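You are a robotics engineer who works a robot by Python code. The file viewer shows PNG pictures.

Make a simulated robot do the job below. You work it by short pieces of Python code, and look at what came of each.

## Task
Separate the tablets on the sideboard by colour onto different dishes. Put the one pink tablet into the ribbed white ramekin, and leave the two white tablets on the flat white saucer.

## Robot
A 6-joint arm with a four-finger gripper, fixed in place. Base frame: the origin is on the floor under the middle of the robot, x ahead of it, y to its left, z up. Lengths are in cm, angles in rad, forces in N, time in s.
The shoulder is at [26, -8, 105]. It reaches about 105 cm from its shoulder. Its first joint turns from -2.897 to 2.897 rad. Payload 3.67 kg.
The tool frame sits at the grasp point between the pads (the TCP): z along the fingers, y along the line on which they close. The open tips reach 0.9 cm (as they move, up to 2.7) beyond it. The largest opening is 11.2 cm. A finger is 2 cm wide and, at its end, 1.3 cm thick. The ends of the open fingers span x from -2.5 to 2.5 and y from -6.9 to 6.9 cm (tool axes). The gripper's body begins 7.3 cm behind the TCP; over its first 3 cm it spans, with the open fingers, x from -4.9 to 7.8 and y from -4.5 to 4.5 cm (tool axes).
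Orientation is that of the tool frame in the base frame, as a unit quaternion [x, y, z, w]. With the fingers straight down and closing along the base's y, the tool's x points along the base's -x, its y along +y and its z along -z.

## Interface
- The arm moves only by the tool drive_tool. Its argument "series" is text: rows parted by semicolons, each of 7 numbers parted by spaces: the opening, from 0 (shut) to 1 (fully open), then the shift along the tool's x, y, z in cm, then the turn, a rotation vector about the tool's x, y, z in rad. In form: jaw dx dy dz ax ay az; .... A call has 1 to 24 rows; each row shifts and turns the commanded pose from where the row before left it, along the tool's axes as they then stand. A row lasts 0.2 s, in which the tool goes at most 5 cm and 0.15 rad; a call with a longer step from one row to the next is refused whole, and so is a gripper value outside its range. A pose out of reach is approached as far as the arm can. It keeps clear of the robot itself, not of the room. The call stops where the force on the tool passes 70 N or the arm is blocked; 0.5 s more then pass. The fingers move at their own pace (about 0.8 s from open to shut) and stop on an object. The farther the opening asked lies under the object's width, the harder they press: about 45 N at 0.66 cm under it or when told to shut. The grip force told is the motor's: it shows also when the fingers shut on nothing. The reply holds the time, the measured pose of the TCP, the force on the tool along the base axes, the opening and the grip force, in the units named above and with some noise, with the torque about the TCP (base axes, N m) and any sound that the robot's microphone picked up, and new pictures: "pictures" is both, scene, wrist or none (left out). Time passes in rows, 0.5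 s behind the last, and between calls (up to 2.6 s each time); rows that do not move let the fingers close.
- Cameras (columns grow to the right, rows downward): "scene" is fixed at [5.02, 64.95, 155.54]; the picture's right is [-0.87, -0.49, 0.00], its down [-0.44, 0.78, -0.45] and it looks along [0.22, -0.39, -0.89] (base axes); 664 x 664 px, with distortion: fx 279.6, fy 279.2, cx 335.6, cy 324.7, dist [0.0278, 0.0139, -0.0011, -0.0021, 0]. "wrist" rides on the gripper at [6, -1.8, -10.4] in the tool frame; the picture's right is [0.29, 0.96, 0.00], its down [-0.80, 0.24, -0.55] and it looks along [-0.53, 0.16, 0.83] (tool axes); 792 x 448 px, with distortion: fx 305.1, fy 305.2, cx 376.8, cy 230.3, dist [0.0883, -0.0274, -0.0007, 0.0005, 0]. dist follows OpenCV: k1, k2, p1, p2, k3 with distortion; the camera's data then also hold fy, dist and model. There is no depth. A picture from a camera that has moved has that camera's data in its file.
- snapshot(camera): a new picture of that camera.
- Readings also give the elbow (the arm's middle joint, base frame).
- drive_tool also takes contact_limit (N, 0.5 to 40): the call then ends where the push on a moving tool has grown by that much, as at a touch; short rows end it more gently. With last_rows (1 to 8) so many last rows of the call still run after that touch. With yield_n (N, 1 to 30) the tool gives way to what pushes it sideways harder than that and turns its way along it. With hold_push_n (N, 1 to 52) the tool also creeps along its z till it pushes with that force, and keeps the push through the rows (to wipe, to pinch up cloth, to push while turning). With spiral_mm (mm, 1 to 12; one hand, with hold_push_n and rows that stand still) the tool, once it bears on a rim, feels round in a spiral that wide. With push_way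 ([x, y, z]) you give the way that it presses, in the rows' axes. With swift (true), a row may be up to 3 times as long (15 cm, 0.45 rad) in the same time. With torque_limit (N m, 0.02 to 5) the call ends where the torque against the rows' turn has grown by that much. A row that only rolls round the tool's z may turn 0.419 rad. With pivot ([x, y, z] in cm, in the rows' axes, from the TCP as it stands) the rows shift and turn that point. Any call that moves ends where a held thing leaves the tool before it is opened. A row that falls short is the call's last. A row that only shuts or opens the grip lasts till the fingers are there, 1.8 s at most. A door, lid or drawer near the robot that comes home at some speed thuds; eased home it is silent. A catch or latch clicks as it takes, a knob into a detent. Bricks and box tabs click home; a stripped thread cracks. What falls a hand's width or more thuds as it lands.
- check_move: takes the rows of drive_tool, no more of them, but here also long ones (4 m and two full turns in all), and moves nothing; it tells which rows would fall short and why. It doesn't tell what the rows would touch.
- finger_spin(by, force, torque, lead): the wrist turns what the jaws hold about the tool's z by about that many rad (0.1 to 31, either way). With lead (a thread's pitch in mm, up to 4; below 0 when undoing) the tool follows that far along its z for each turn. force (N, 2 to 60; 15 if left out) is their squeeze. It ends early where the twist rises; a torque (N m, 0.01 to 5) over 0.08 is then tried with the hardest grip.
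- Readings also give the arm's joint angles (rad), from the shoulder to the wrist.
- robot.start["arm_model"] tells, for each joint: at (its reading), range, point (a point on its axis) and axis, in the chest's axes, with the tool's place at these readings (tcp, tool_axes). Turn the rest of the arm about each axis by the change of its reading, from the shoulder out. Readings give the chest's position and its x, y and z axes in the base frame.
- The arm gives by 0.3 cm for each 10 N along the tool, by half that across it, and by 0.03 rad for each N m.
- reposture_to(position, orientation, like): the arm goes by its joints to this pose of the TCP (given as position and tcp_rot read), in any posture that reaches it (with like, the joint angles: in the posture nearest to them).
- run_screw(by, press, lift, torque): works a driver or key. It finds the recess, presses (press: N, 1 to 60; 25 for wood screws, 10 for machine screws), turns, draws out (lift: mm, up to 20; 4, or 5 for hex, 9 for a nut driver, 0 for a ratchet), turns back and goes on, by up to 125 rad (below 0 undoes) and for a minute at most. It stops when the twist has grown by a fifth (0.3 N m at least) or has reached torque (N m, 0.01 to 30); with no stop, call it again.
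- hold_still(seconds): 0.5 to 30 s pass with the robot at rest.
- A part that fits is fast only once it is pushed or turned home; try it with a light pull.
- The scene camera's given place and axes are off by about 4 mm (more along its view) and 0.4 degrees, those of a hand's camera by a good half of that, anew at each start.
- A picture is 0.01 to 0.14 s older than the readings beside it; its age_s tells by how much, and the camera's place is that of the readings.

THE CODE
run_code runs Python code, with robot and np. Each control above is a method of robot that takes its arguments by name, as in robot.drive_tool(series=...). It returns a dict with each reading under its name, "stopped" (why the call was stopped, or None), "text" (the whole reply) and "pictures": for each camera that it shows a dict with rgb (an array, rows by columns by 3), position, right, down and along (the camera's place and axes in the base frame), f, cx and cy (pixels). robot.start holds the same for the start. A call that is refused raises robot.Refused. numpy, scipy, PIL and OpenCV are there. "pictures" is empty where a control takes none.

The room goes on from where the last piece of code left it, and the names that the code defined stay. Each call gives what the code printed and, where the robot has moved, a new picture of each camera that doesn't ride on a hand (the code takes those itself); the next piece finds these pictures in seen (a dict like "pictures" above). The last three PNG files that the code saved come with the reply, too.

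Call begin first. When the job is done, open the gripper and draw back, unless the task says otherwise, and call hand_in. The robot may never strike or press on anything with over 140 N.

Request:
begin()

```text
The code runs in /workdir/runs/start0.
t: 0.0
position: [5.96, 44.54, 124.57]
tcp_rot: [0.0, 1.0, 0.0, 0.0]
contact_force: [0.8, 0.0, 0.3]
ft_torque: [0.0, 0.0, -0.02]
gripper_width: 11.19
gripper_force: 0.1
joint angles: [-2.061, 0.344, 0.0, 1.204, 0.0, 1.592, 2.061]
elbow: [17.61, 7.95, 143.43]
chest position: [26.08, 0.12, 104.91]
chest axes: [[1.0, 0.0, -0.0008], [0.0, 1.0, -0.0009], [0.0008, 0.0009, 1.0]]
at 0 s; pictures: scene
```

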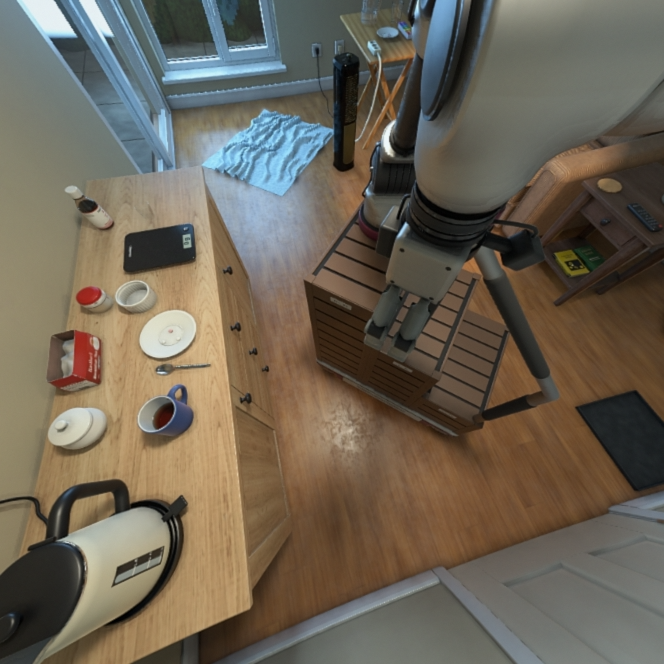

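```python
import numpy as np, cv2
from PIL import Image
s=robot.start
for k,v in s.items():
    if k!='pictures': print(k, v)
for k,v in s['pictures'].items():
    print(k,{a:b for a,b in v.items() if a!='rgb'})
im=s['pictures']['scene']['rgb']
Image.fromarray(im[240:440,40:240]).resize((1000,1000),Image.BICUBIC).save('crop.png')
r=robot.snapshot(camera='wrist')
print(r.keys())
p=r['pictures']['wrist']
print({a:b for a,b in p.items() if a!='rgb'})
Image.fromarray(p['rgb']).save('w.png')
```

```text
stopped None
text t: 0.0
position: [5.96, 44.54, 124.57]
tcp_rot: [0.0, 1.0, 0.0, 0.0]
contact_force: [0.8, 0.0, 0.3]
ft_torque: [0.0, 0.0, -0.02]
gripper_width: 11.19
gripper_force: 0.1
joint angles: [-2.061, 0.344, 0.0, 1.204, 0.0, 1.592, 2.061]
elbow: [17.61, 7.95, 143.43]
chest position: [26.08, 0.12, 104.91]
chest axes: [[1.0, 0.0, -0.0008], [0.0, 1.0, -0.0009], [0.0008, 0.0009, 1.0]]
t 0.0
position [5.96, 44.54, 124.57]
tcp_rot [0.0, 1.0, 0.0, 0.0]
contact_force [0.8, 0.0, 0.3]
ft_torque [0.0, 0.0, -0.02]
gripper_width 11.19
gripper_force 0.1
joint angles [-2.061, 0.344, 0.0, 1.204, 0.0, 1.592, 2.061]
elbow [17.61, 7.95, 143.43]
chest position [26.08, 0.12, 104.91]
chest axes [[1.0, 0.0, -0.0008], [0.0, 1.0, -0.0009], [0.0008, 0.0009, 1.0]]
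arm_model {'at': [-2.06123, 0.34453, 0.0, 1.2048, -0.00035, 1.59139, 2.06123], 'range': [[-2.86234, 2.86234], [-1.46608, 2.05949], [0.0, 0.0], [0.03491, 2.56563], [-2.86234, 2.86234], [-2.00713, 2.00713], [-3.00197, 3.00197]], 'point': [[-0.07, -8.08, -14.91], [-0.08, -8.09, 0.09], [-2.12, -4.31, 12.06], [-8.63, 7.83, 38.65], [-14.26, 18.36, 42.92], [-20.21, 44.16, 43.48], [-20.21, 44.17, 36.48]], 'axis': [[0.0008, 0.0009, -1.0], [-0.8822, -0.4709, -0.0011], [0.0, 0.0, 0.0], [-0.8822, -0.4709, -0.0011], [-0.4709, 0.8819, 0.0218], [-0.8822, -0.4709, -0.0014], [0.0007, 0.0018, -1.0]], 'slides': [False, False, False, False, False, False, False], 'tcp': [-20.2, 44.2, 19.83], 'tool_axes': [[-1.0, 0.0, -0.0007], [0.0, 1.0, 0.0018], [0.0007, 0.0018, -1.0]]}
scene {'position': array([  5.02,  64.95, 155.54]), 'right': array([-0.8718, -0.4899,  0.    ]), 'down': array([-0.4369,  0.7774, -0.4525]), 'along': array([ 0.2217, -0.3945, -0.8918]), 'f': 279.6, 'cx': 335.6, 'cy': 324.7, 'fy': 279.2, 'dist': array([ 0.0278,  0.0139, -0.0011, -0.0021,  0.    ]), 'model': 'radial', 'age_s': 0.103}
wrist {'position': array([-5.0000e-02,  4.2710e+01,  1.3469e+02]), 'right': array([-2.889e-01,  9.574e-01,  9.000e-04]), 'down': array([0.7973, 0.24  , 0.5538]), 'along': array([ 0.53  ,  0.1607, -0.8327]), 'f': 305.1, 'cx': 376.8, 'cy': 230.3, 'fy': 305.2, 'dist': array([ 0.0883, -0.0274, -0.0007,  0.0005,  0.    ]), 'model': 'radial', 'age_s': 0.028}
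dict_keys(['stopped', 'text', 'taken', 'pictures'])
{'position': array([-5.0000e-02,  4.2710e+01,  1.3469e+02]), 'right': array([-2.889e-01,  9.574e-01,  9.000e-04]), 'down': array([0.7973, 0.24  , 0.5538]), 'along': array([ 0.53  ,  0.1607, -0.8327]), 'f': 305.1, 'cx': 376.8, 'cy': 230.3, 'fy': 305.2, 'dist': array([ 0.0883, -0.0274, -0.0007,  0.0005,  0.    ]), 'model': 'radial', 'age_s': 0.028}
at 0 s; pictures: crop.png, w.png
```

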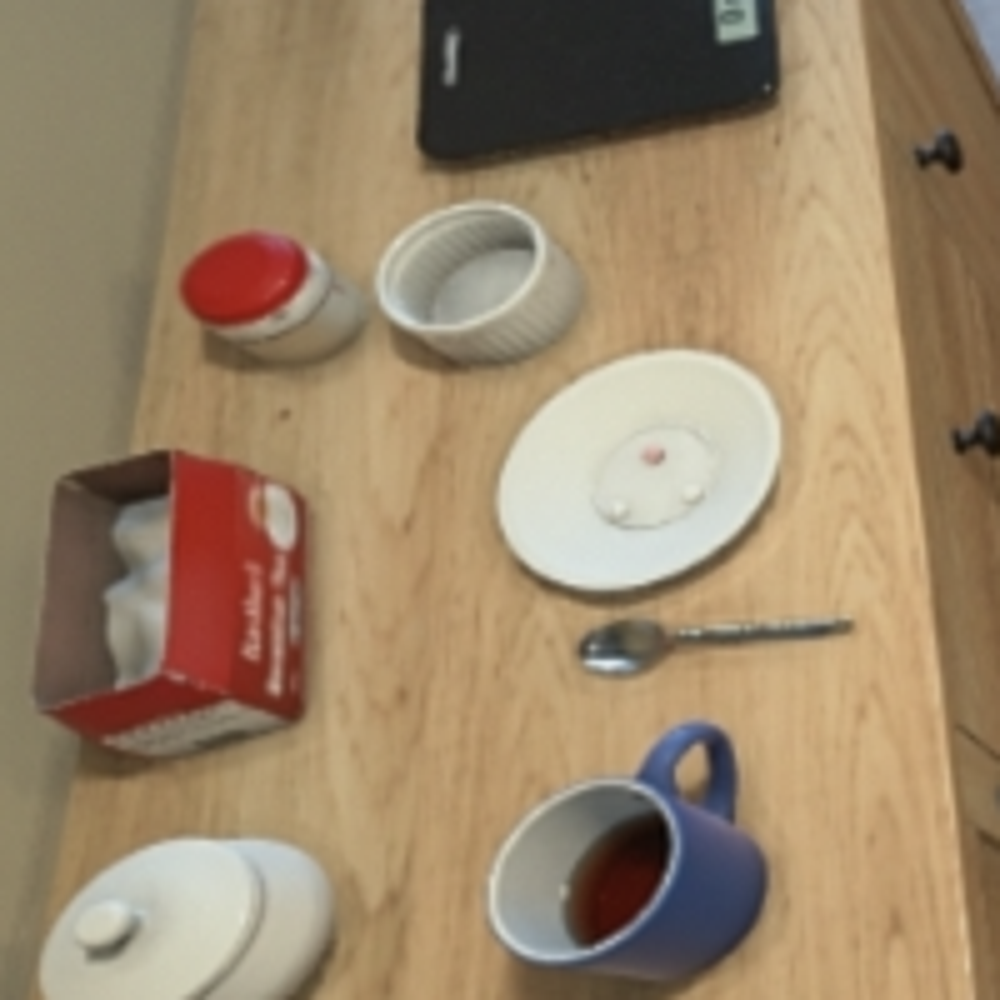

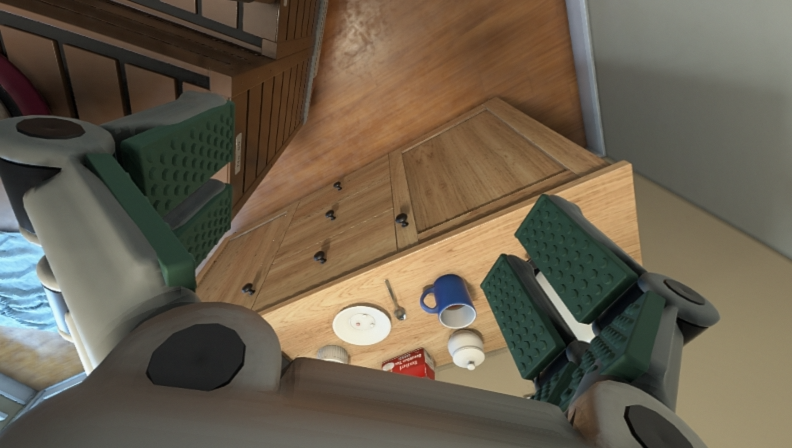

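```python
from scipy.spatial.transform import Rotation as Rot
def ray(p,u,v):
    K=np.array([[p['f'],0,p['cx']],[0,p['fy'],p['cy']],[0,0,1]])
    x,y=cv2.undistortPointsIter(np.array([[[u,v]]],float),K,np.array(p['dist']),None,None,(3,50,1e-9))[0,0]
    d=np.array(p['right'])*x+np.array(p['down'])*y+np.array(p['along'])
    return np.array(p['position'],float),d/np.linalg.norm(d)
def proj(p,X):
    X=np.atleast_2d(np.array(X,float))-p['position']
    C=np.stack([X@p['right'],X@p['down'],X@p['along']],1)
    K=np.array([[p['f'],0,p['cx']],[0,p['fy'],p['cy']],[0,0,1]])
    return cv2.projectPoints(C,np.zeros(3),np.zeros(3),K,np.array(p['dist']))[0][:,0]
def tri(rays):
    A=np.zeros((3,3));b=np.zeros(3)
    for o,d in rays:
        M=np.eye(3)-np.outer(d,d);A+=M;b+=M@o
    X=np.linalg.solve(A,b)
    return X,[float(np.linalg.norm(np.cross(X-o,d))) for o,d in rays]
def onz(p,u,v,z):
    o,d=ray(p,u,v);return o+d*(z-o[2])/d[2]
S0=s['pictures']['scene'];W0=p
print('saucer',tri([ray(S0,171,335.5),ray(W0,362,323)]))
print('spoon end',tri([ray(S0,210,365),ray(W0,386,279)]))
print('sugar knob',tri([ray(S0,60.5,425),ray(W0,471,367)]))
print('corner',tri([ray(S0,252,605),ray(W0,631,163)]))
```

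```text
saucer (array([64.28840011, 58.16593803, 79.91768826]), [0.1593673821527364, 0.15936738215272514])
spoon end (array([48.86884126, 59.79740642, 78.65989502]), [0.11877453955511838, 0.1187745395551052])
sugar knob (array([62.17783762, 86.34578597, 88.31929002]), [0.05044166279894101, 0.050441662798947434])
corner (array([ 7.73651665, 93.26442007, 79.63774981]), [0.06055150817434637, 0.06055150817433804])
at 0 s; pictures: none, as the robot has not moved
```

```python
for n,(u,v,z) in dict(ram=(132,293.5,84),jar=(89,295.5,87),mug=(157,414,89),box=(62,355,90),edge1=(202,167,79.3),edge2=(252,605,79.3),back1=(84,182,79.3),back2=(35,490,79.3),scale=(160,248,81),kettle=(30,600,103),pink=(170.7,331,80),w1=(178.6,339,80),w2=(163.8,341.8,80)).items():
    print(n,onz(S0,u,v,z).round(1))
cur={'p':np.array(s['position'],float),'R':Rot.from_quat(s['tcp_rot']),'jaw':1.0}
last=s
def rows_to(P,R=None,jaw=None,step=4.0,astep=0.12,n=None,frm=None):
    p0,R0=(cur['p'],cur['R']) if frm is None else frm
    R=R0 if R is None else R
    jaw=cur['jaw'] if jaw is None else jaw
    P=np.array(P,float)
    rv=(R0.inv()*R).as_rotvec()
    if n is None: n=int(max(1,np.ceil(np.linalg.norm(P-p0)/step),np.ceil(np.linalg.norm(rv)/astep)))
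    rows=[];Rk=R0
    for i in range(n):
        d=Rk.inv().apply((P-p0)/n)
        rows.append([jaw,*d,*(rv/n)])
        Rk=Rk*Rot.from_rotvec(rv/n)
    return rows
def ser(rows): return '; '.join(' '.join('%.4f'%x for x in r) for r in rows)
def show(r):
    print({k:r.get(k) for k in ['t','position','tcp_rot','contact_force','ft_torque','gripper_width','gripper_force','stopped']})
def go(P,R=None,jaw=None,step=4.0,astep=0.12,n=None,pictures=None,**kw):
    global last
    rows=rows_to(P,R,jaw,step,astep,n)
    assert len(rows)<=24,len(rows)
    if pictures: kw['pictures']=pictures
    r=robot.drive_tool(series=ser(rows),**kw)
    last=r
    if r['stopped']:
        print(r['text'])
        cur['p']=np.array(r['position'],float);cur['R']=Rot.from_quat(r['tcp_rot'])
    else:
        cur['p']=np.array(P,float)
        if R is not None: cur['R']=R
    if jaw is not None: cur['jaw']=jaw
    show(r)
    return r
Rdown=Rot.from_quat([0,1,0,0])
def Ryaw(a): return Rot.from_euler('z',a)*Rdown
print(robot.check_move(series=ser(rows_to([60,55,105],Ryaw(0.5))))['text'])
```

```text
ram [80.6 53.9 84. ]
jar [86.8 60.5 87. ]
mug [45.6 75.  89. ]
box [74.4 75.2 90. ]
edge1 [108.3  -5.8  79.3]
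edge2 [ 7.8 93.4 79.3]
back1 [139.5  24.8  79.3]
back2 [ 62.1 100.4  79.3]
scale [89.8 35.7 81. ]
kettle [ 33.1  97.  103. ]
pink [65.2 57.2 80. ]
w1 [61.4 58.1 80. ]
w2 [64.4 60.8 80. ]
every row is in reach
at 0 s; pictures: scene
```

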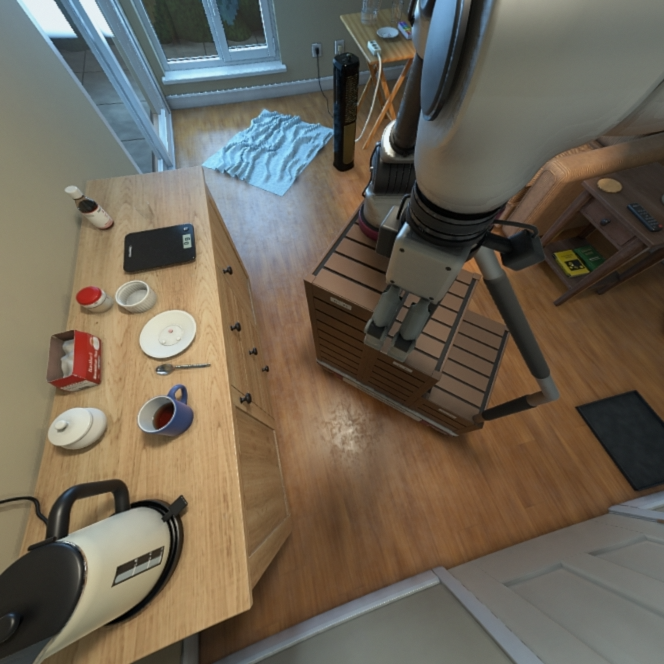

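```python
r=go([62,55,105],Ryaw(0.5),pictures='wrist')
W1=r['pictures']['wrist']
Image.fromarray(W1['rgb']).resize((1584,896),Image.BICUBIC).save('w.png')
print(r['joint angles'])
```

```text
{'t': 3.9, 'position': [62.27, 54.85, 105.02], 'tcp_rot': [-0.246, 0.969, 0.001, 0.0], 'contact_force': [0.7, -0.1, 0.1], 'ft_torque': [-0.02, 0.03, -0.02], 'gripper_width': 11.19, 'gripper_force': 0.0, 'stopped': None}
[-1.145, 0.833, 0.0, 0.887, -0.002, 1.419, 0.648]
at 4 s; pictures: scene, w.png
```

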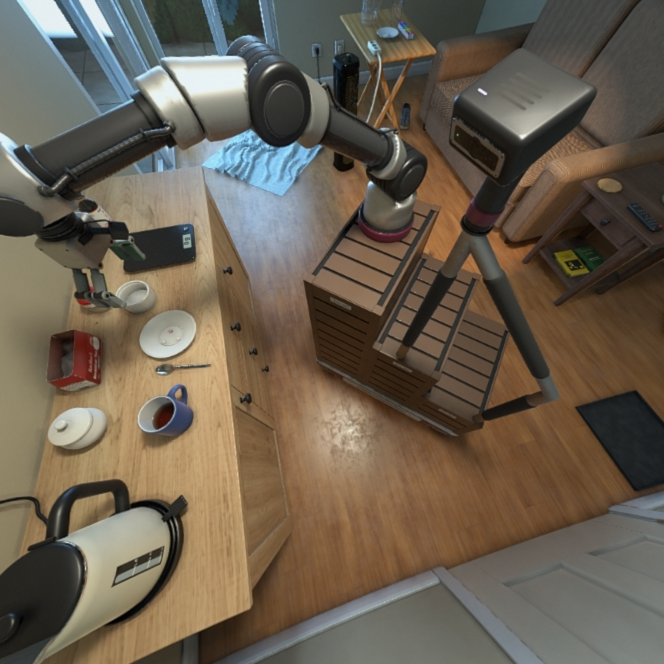

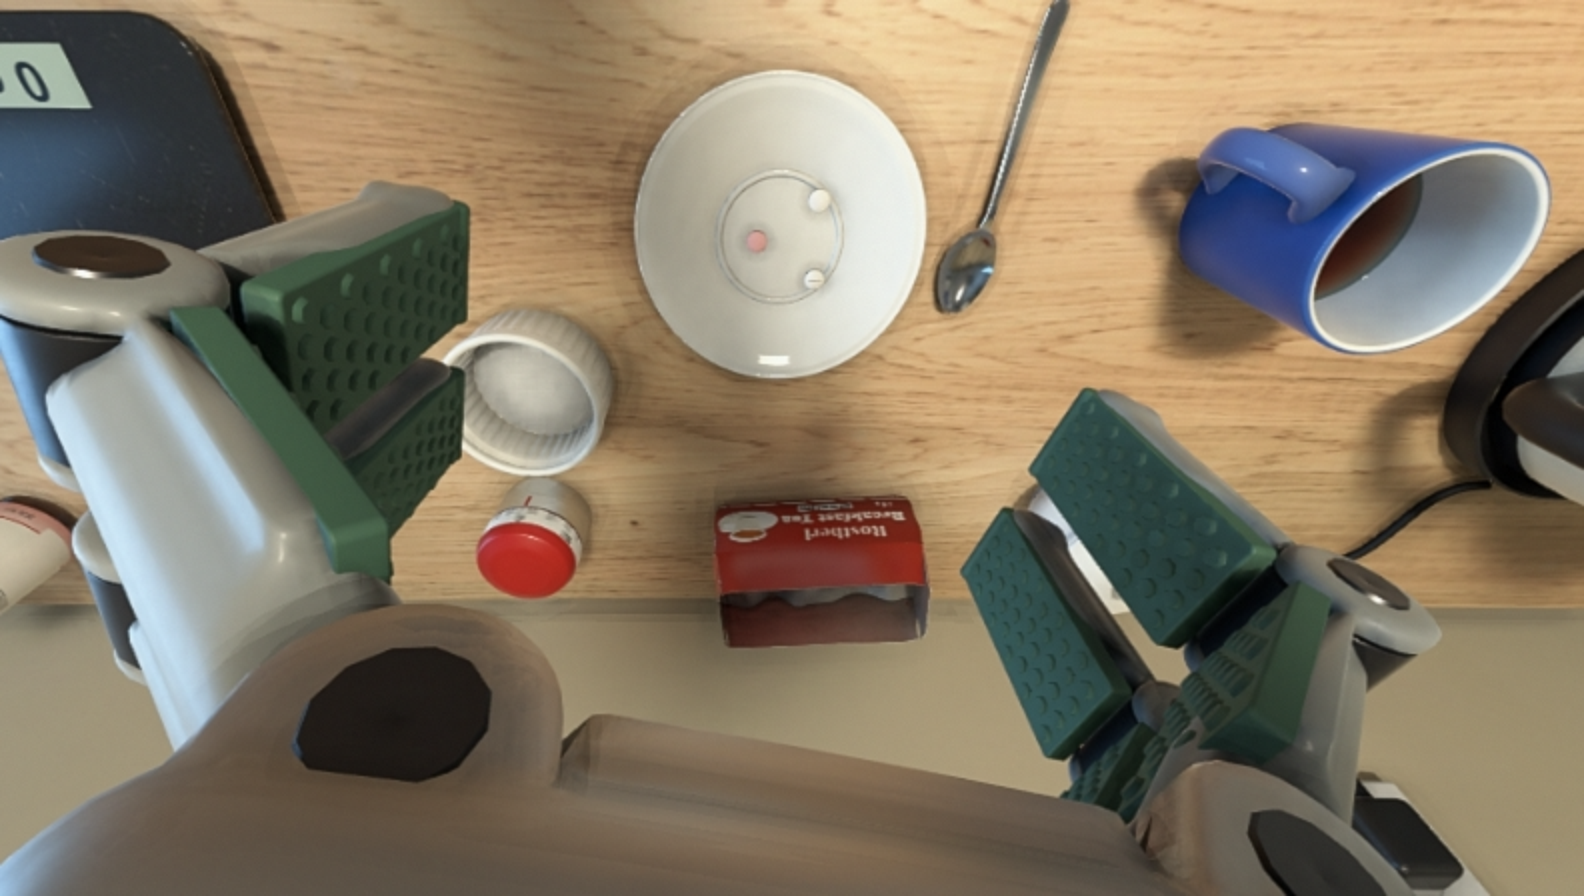

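```python
views=[W1]
r=go([64,57,93],Ryaw(0.5),jaw=0.25,step=3)
robot.hold_still(seconds=0.6)
W2=robot.snapshot(camera='wrist')['pictures']['wrist'];views.append(W2)
Image.fromarray(W2['rgb']).resize((1584,896),Image.BICUBIC).save('w.png')
print({a:b for a,b in W2.items() if a!='rgb'})
```

```text
{'t': 6.2, 'position': [64.02, 56.92, 93.16], 'tcp_rot': [-0.247, 0.969, 0.002, -0.002], 'contact_force': [-0.4, -0.6, 0.3], 'ft_torque': [0.06, 0.01, -0.03], 'gripper_width': 2.81, 'gripper_force': 0.1, 'stopped': None}
{'position': array([ 59.54,  52.5 , 103.37]), 'right': array([-0.7105,  0.7037,  0.0034]), 'down': array([0.5879, 0.5909, 0.5526]), 'along': array([ 0.3868,  0.3947, -0.8334]), 'f': 305.1, 'cx': 376.8, 'cy': 230.3, 'fy': 305.2, 'dist': array([ 0.0883, -0.0274, -0.0007,  0.0005,  0.    ]), 'model': 'radial', 'age_s': 0.042}
at 7 s; pictures: scene, w.png
```

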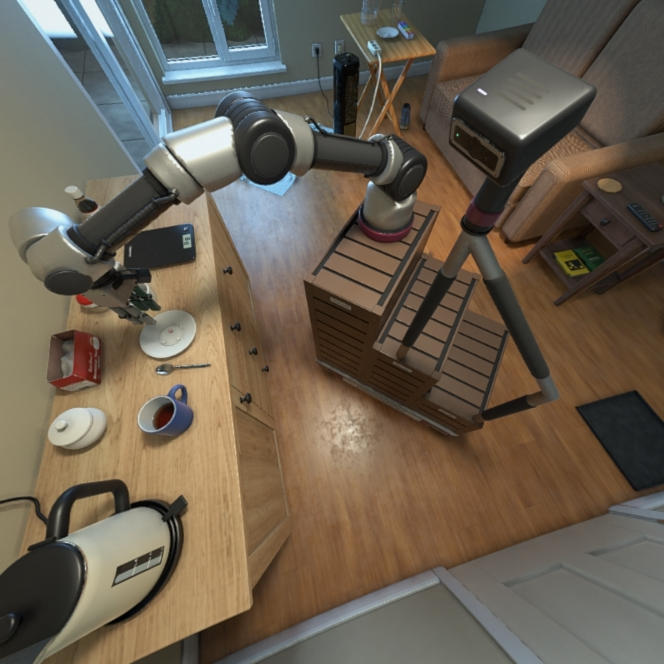

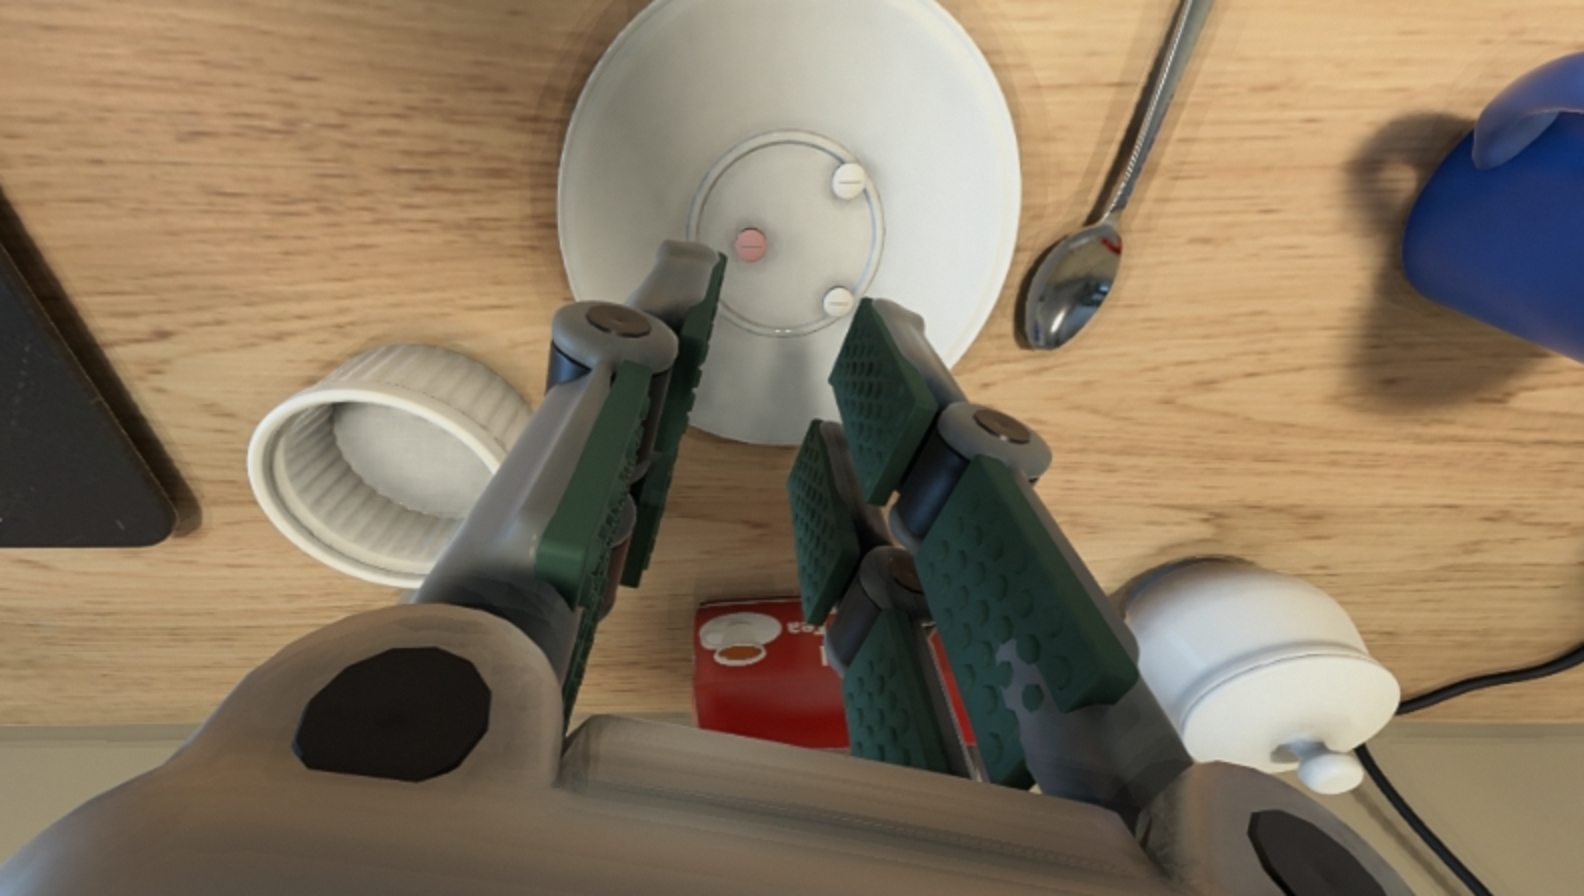

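```python
def snap():
    robot.hold_still(seconds=0.6)
    return robot.snapshot(camera='wrist')['pictures']['wrist']
def crop(p,c,h=60,sc=8):
    u,v=int(round(c[0])),int(round(c[1]))
    im=Image.fromarray(p['rgb']).crop((u-h,v-h,u+h,v+h)).resize((2*h*sc,2*h*sc),Image.BICUBIC)
    return im,(u-h,v-h)
go([70,51,92],Ryaw(0.5),step=3);W3=snap();views.append(W3)
go([60,62,92],Ryaw(0.5),step=3);W4=snap();views.append(W4)
go([60,53,90],Ryaw(0.5),step=3);W5=snap();views.append(W5)
for i,w in enumerate([W3,W4,W5]):
    Image.fromarray(w['rgb']).resize((1584,896),Image.BICUBIC).save(f'w{i}.png')
```

```text
{'t': 7.8, 'position': [69.95, 50.95, 92.14], 'tcp_rot': [-0.247, 0.969, 0.003, -0.002], 'contact_force': [0.0, 0.6, -0.1], 'ft_torque': [0.0, -0.01, 0.02], 'gripper_width': 2.81, 'gripper_force': 0.1, 'stopped': None}
{'t': 9.9, 'position': [60.0, 62.16, 92.27], 'tcp_rot': [-0.247, 0.969, -0.001, -0.001], 'contact_force': [0.0, 0.1, 0.2], 'ft_torque': [-0.01, -0.01, -0.03], 'gripper_width': 2.81, 'gripper_force': 0.0, 'stopped': None}
{'t': 11.7, 'position': [59.89, 52.65, 90.33], 'tcp_rot': [-0.247, 0.969, 0.001, -0.002], 'contact_force': [-0.3, -0.5, 0.1], 'ft_torque': [0.0, 0.01, -0.02], 'gripper_width': 2.81, 'gripper_force': 0.1, 'stopped': None}
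at 12 s; pictures: scene, w0.png, w1.png, w2.png
```

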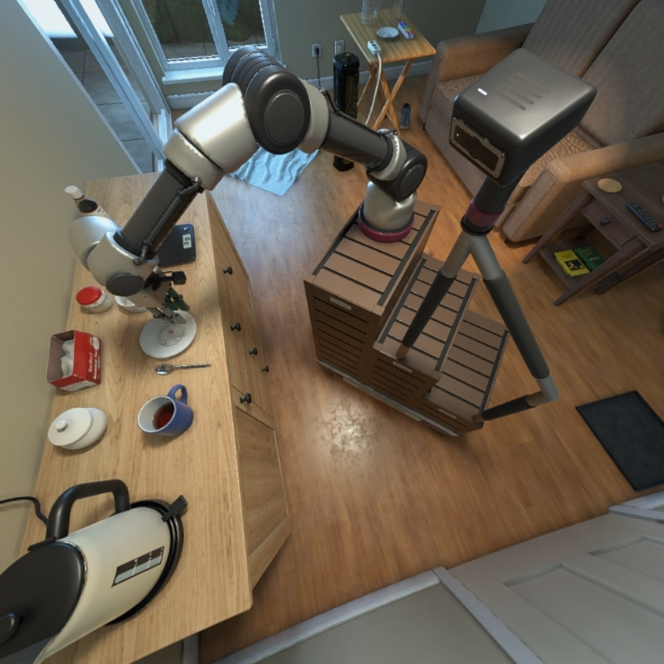

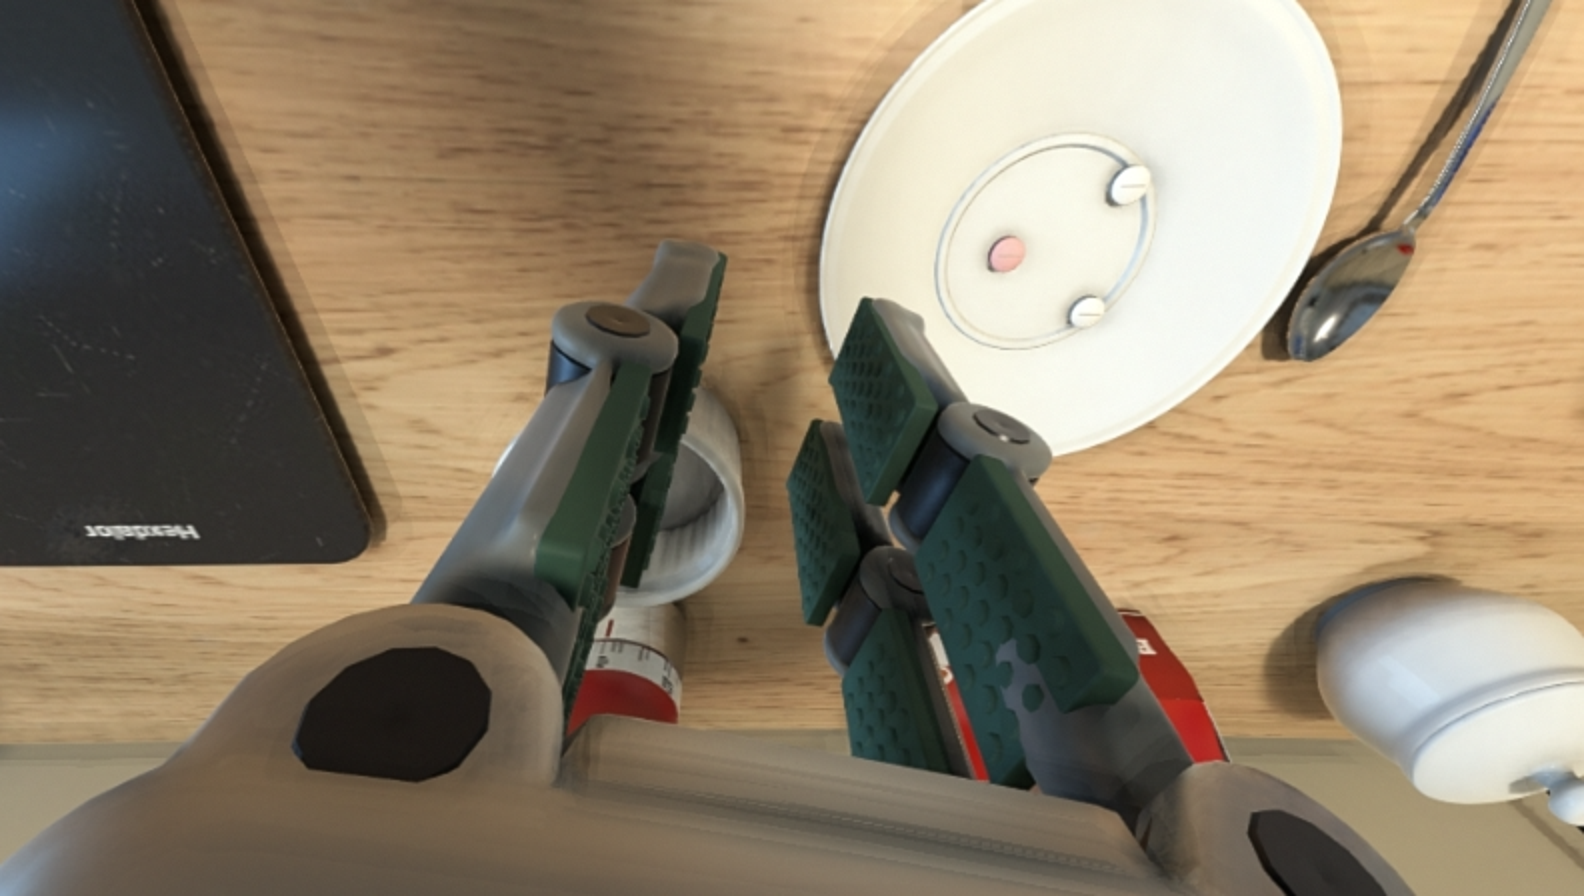

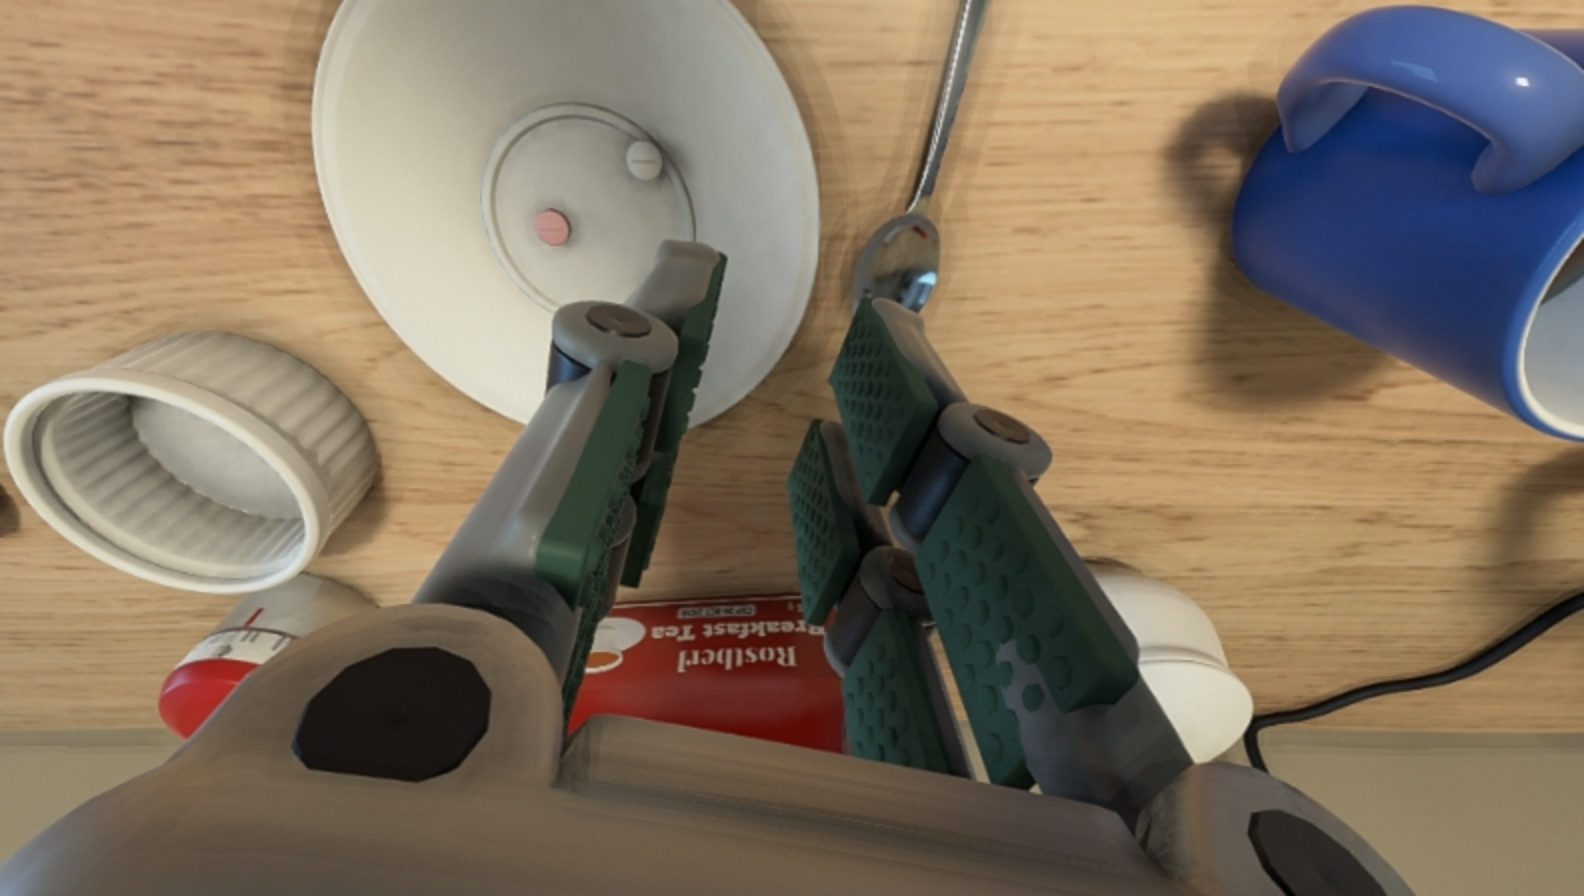

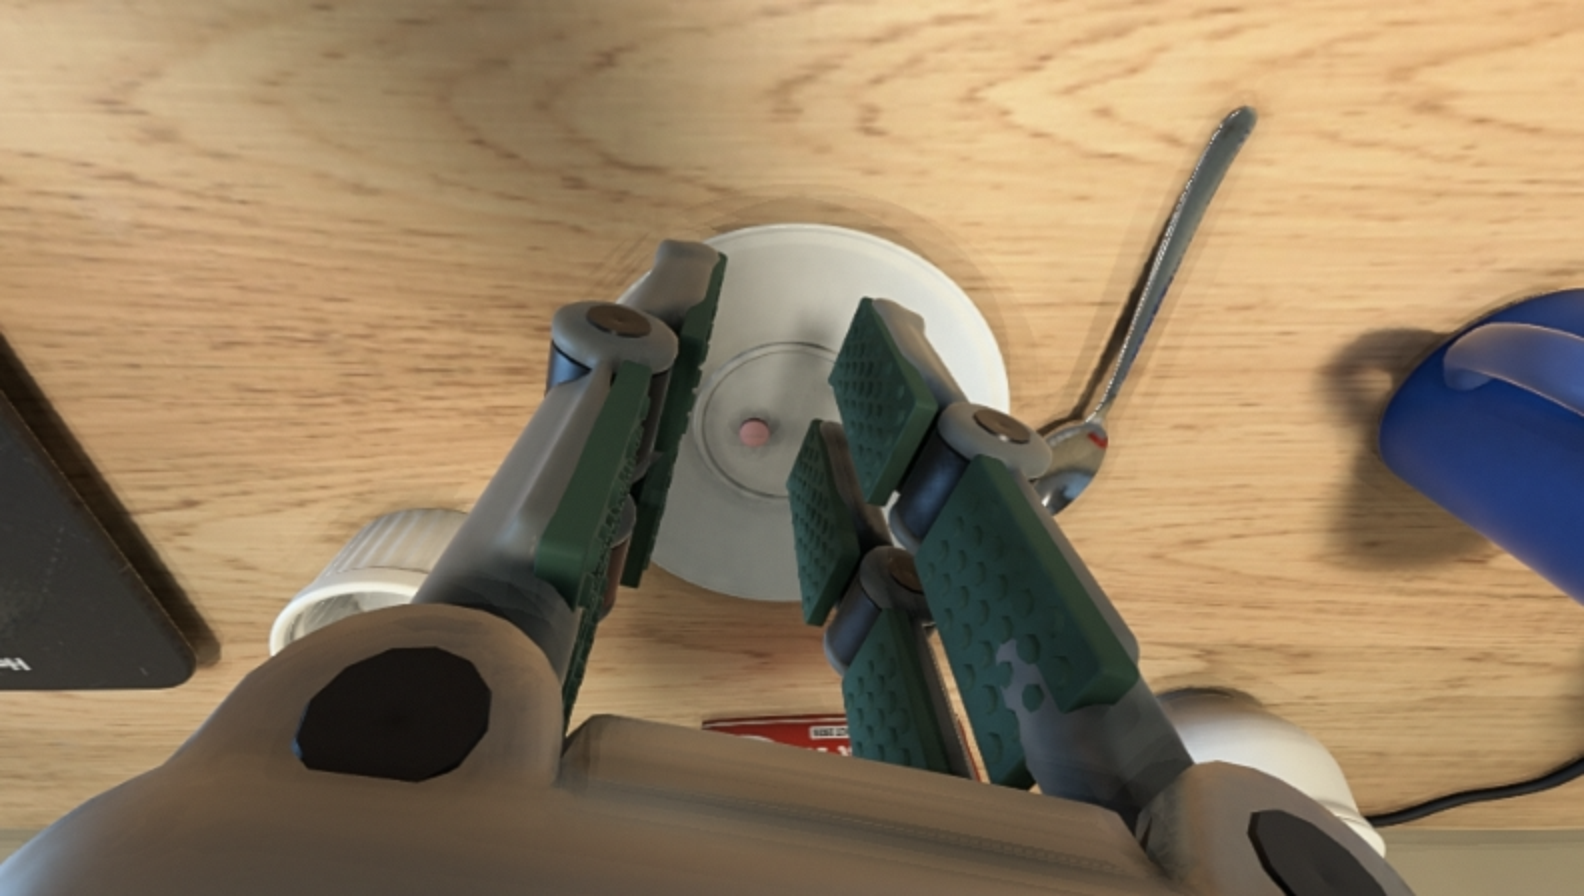

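```python
h=lambda U,V:(U/2-0.25,V/2-0.25)
pk=[(757,240.5),(751,244),(1008,254),(552,226.5),(754.5,433)]
print('pink',tri([ray(w,*h(*q)) for w,q in zip(views,pk)]))
print('pink',tri([ray(w,*h(*q)) for w,q in zip(views[1:],pk[1:])]))
wa=[(820,200),(849,181),(1131,185),(644,160)]
print('wa',tri([ray(w,*h(*q)) for w,q in zip(views,wa)]))
wb=[(814,279),(838,302),(1088,312)]
print('wb',tri([ray(w,*h(*q)) for w,q in zip(views,wb)]))
from scipy.optimize import least_squares
def fitcirc(obs,x0):
    def f(x):
        out=[]
        for w,pts in obs:
            for q in pts:
                P=onz(w,*h(*q),x[2]);out.append(np.hypot(P[0]-x[0],P[1]-x[1])-x[3])
        return out
    r=least_squares(f,x0);return r.x.round(2),np.abs(r.fun).max().round(2)
print('ring',fitcirc([(W2,[(785,135),(692,230),(879,230),(783,332)]),(W3,[(1080,138),(940,270),(1148,215),(1015,345)]),(W4,[(570,108),(487,195),(690,225)]),(W5,[(795,346),(700,425),(775,497)])],[64,58,79,3]))
print('saucer rim',fitcirc([(W1,[(783,69),(634,225),(927,225),(780,379)]),(W2,[(558,205),(1021,190),(780,445)]),(W3,[(819,285),(1342,125),(1100,444)]),(W4,[(311,125),(820,220)]),(W5,[(800,223),(770,601)])],[64,58,81,7]))
print('ram rim',fitcirc([(W1,[(500,334),(595,415),(535,475)]),(W2,[(248,462),(345,388),(400,585)]),(W4,[(4,440),(95,370),(331,495),(225,593)])],[80,54,84,4]))
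print('ram bottom outer',fitcirc([(W1,[(535,309),(613,380)]),(W2,[(410,344),(500,376)]),(W4,[(210,330),(376,460)]),(W5,[(420,508)])],[80,54,79,4]))
# fingertip corners in tool frame
def toolcam(w,r):
    R=Rot.from_quat(r['tcp_rot']);q=dict(w)
    q['position']=R.inv().apply(w['position']-np.array(r['position']))
    for k in['right','down','along']: q[k]=R.inv().apply(w[k])
    return q
rr=robot.hold_still(seconds=0.5);TC=toolcam(W5,rr);print({k:TC[k] for k in['position','right','down','along']})
for q in [(864,298),(829,380),(815,420),(786,484),(915,405),(872,503),(807,624),(727,258)]:
    o,d=ray(TC,*h(*q));y=1.4 if q[0]>750 else -1.4
    print(q,(o+d*(y-o[1])/d[1]).round(2))
```

```text
pink (array([63.57569455, 56.41079001, 81.45237153]), [0.053725243195864525, 0.11765501488229761, 0.10321292428969679, 0.08598522455679534, 0.11536820317744796])
pink (array([63.58088384, 56.42732696, 81.44242443]), [0.12167725607498851, 0.10165712990040658, 0.09081640002028753, 0.1049511153516735])
wa (array([59.94682684, 57.25455849, 81.41388745]), [0.037527215670198615, 0.12999424434024076, 0.07096025061860486, 0.09458602750830655])
wb (array([62.75409169, 60.13541823, 81.2262456 ]), [0.07322975369413944, 0.0908539975912933, 0.05624116513855561])
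ring (array([62.78, 57.28, 81.04,  3.24]), np.float64(0.16))
saucer rim (array([62.81, 57.26, 82.5 ,  7.45]), np.float64(0.15))
ram rim (array([79.57, 52.89, 84.19,  4.71]), np.float64(0.33))
ram bottom outer (array([78.44, 53.  , 80.73,  4.04]), np.float64(0.04))
{'position': array([  5.89358845,  -1.63869314, -10.21      ]), 'right': array([ 0.28816318,  0.95759061, -0.002     ]), 'down': array([-0.79882765,  0.23930079, -0.552     ]), 'along': array([-0.5280743 ,  0.16072224,  0.8338    ])}
(864, 298) [2.89 1.4  0.89]
(829, 380) [1.12 1.4  0.98]
(815, 420) [0.25 1.4  0.81]
(786, 484) [-1.62  1.4   1.03]
(915, 405) [ 2.93  1.4  -3.32]
(872, 503) [ 1.46  1.4  -3.52]
(807, 624) [-1.19  1.4  -3.4 ]
(727, 258) [ 4.23 -1.4  -4.11]
at 13 s; pictures: scene
```

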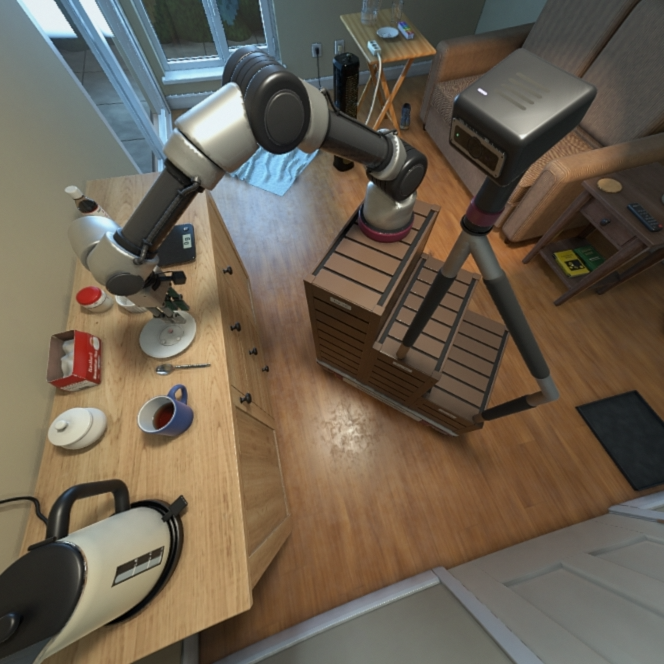

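```python
def snap2():
    r=robot.hold_still(seconds=0.6)
    w=robot.snapshot(camera='wrist')['pictures']['wrist']
    w['tp']=np.array(r['position']);w['tq']=np.array(r['tcp_rot'])
    return w
go([70,54,95],Ryaw(0.5),step=3)
go([81,55,95],Ryaw(0.5),step=3);W6=snap2()
go([66,57,93],Ryaw(1.4),step=3);W7=snap2()
go([63,57,91],Ryaw(2.335),step=3);W8=snap2()
for i,w in enumerate([W6,W7,W8]):
    Image.fromarray(w['rgb']).resize((1584,896),Image.BICUBIC).save(f'w{i}.png')
```

```text
{'t': 14.0, 'position': [69.97, 53.87, 95.22], 'tcp_rot': [-0.246, 0.969, 0.0, -0.002], 'contact_force': [-0.7, 0.0, -0.2], 'ft_torque': [0.0, 0.02, 0.03], 'gripper_width': 2.81, 'gripper_force': 0.1, 'stopped': None}
{'t': 14.9, 'position': [75.85, 54.14, 95.38], 'tcp_rot': [-0.247, 0.969, 0.001, -0.001], 'contact_force': [0.9, -0.1, -0.4], 'ft_torque': [0.01, 0.0, 0.0], 'gripper_width': 2.81, 'gripper_force': 0.1, 'stopped': None}
{'t': 17.7, 'position': [60.53, 56.32, 93.29], 'tcp_rot': [-0.645, 0.764, -0.001, 0.001], 'contact_force': [-0.5, 0.1, -0.3], 'ft_torque': [0.0, -0.01, 0.0], 'gripper_width': 2.81, 'gripper_force': 0.1, 'stopped': None}
{'t': 20.3, 'position': [57.71, 56.19, 91.18], 'tcp_rot': [0.92, -0.392, -0.002, 0.0], 'contact_force': [0.6, 0.3, -0.3], 'ft_torque': [-0.01, 0.01, -0.02], 'gripper_width': 2.81, 'gripper_force': 0.1, 'stopped': None}
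at 21 s; pictures: scene, w0.png, w1.png, w2.png
```

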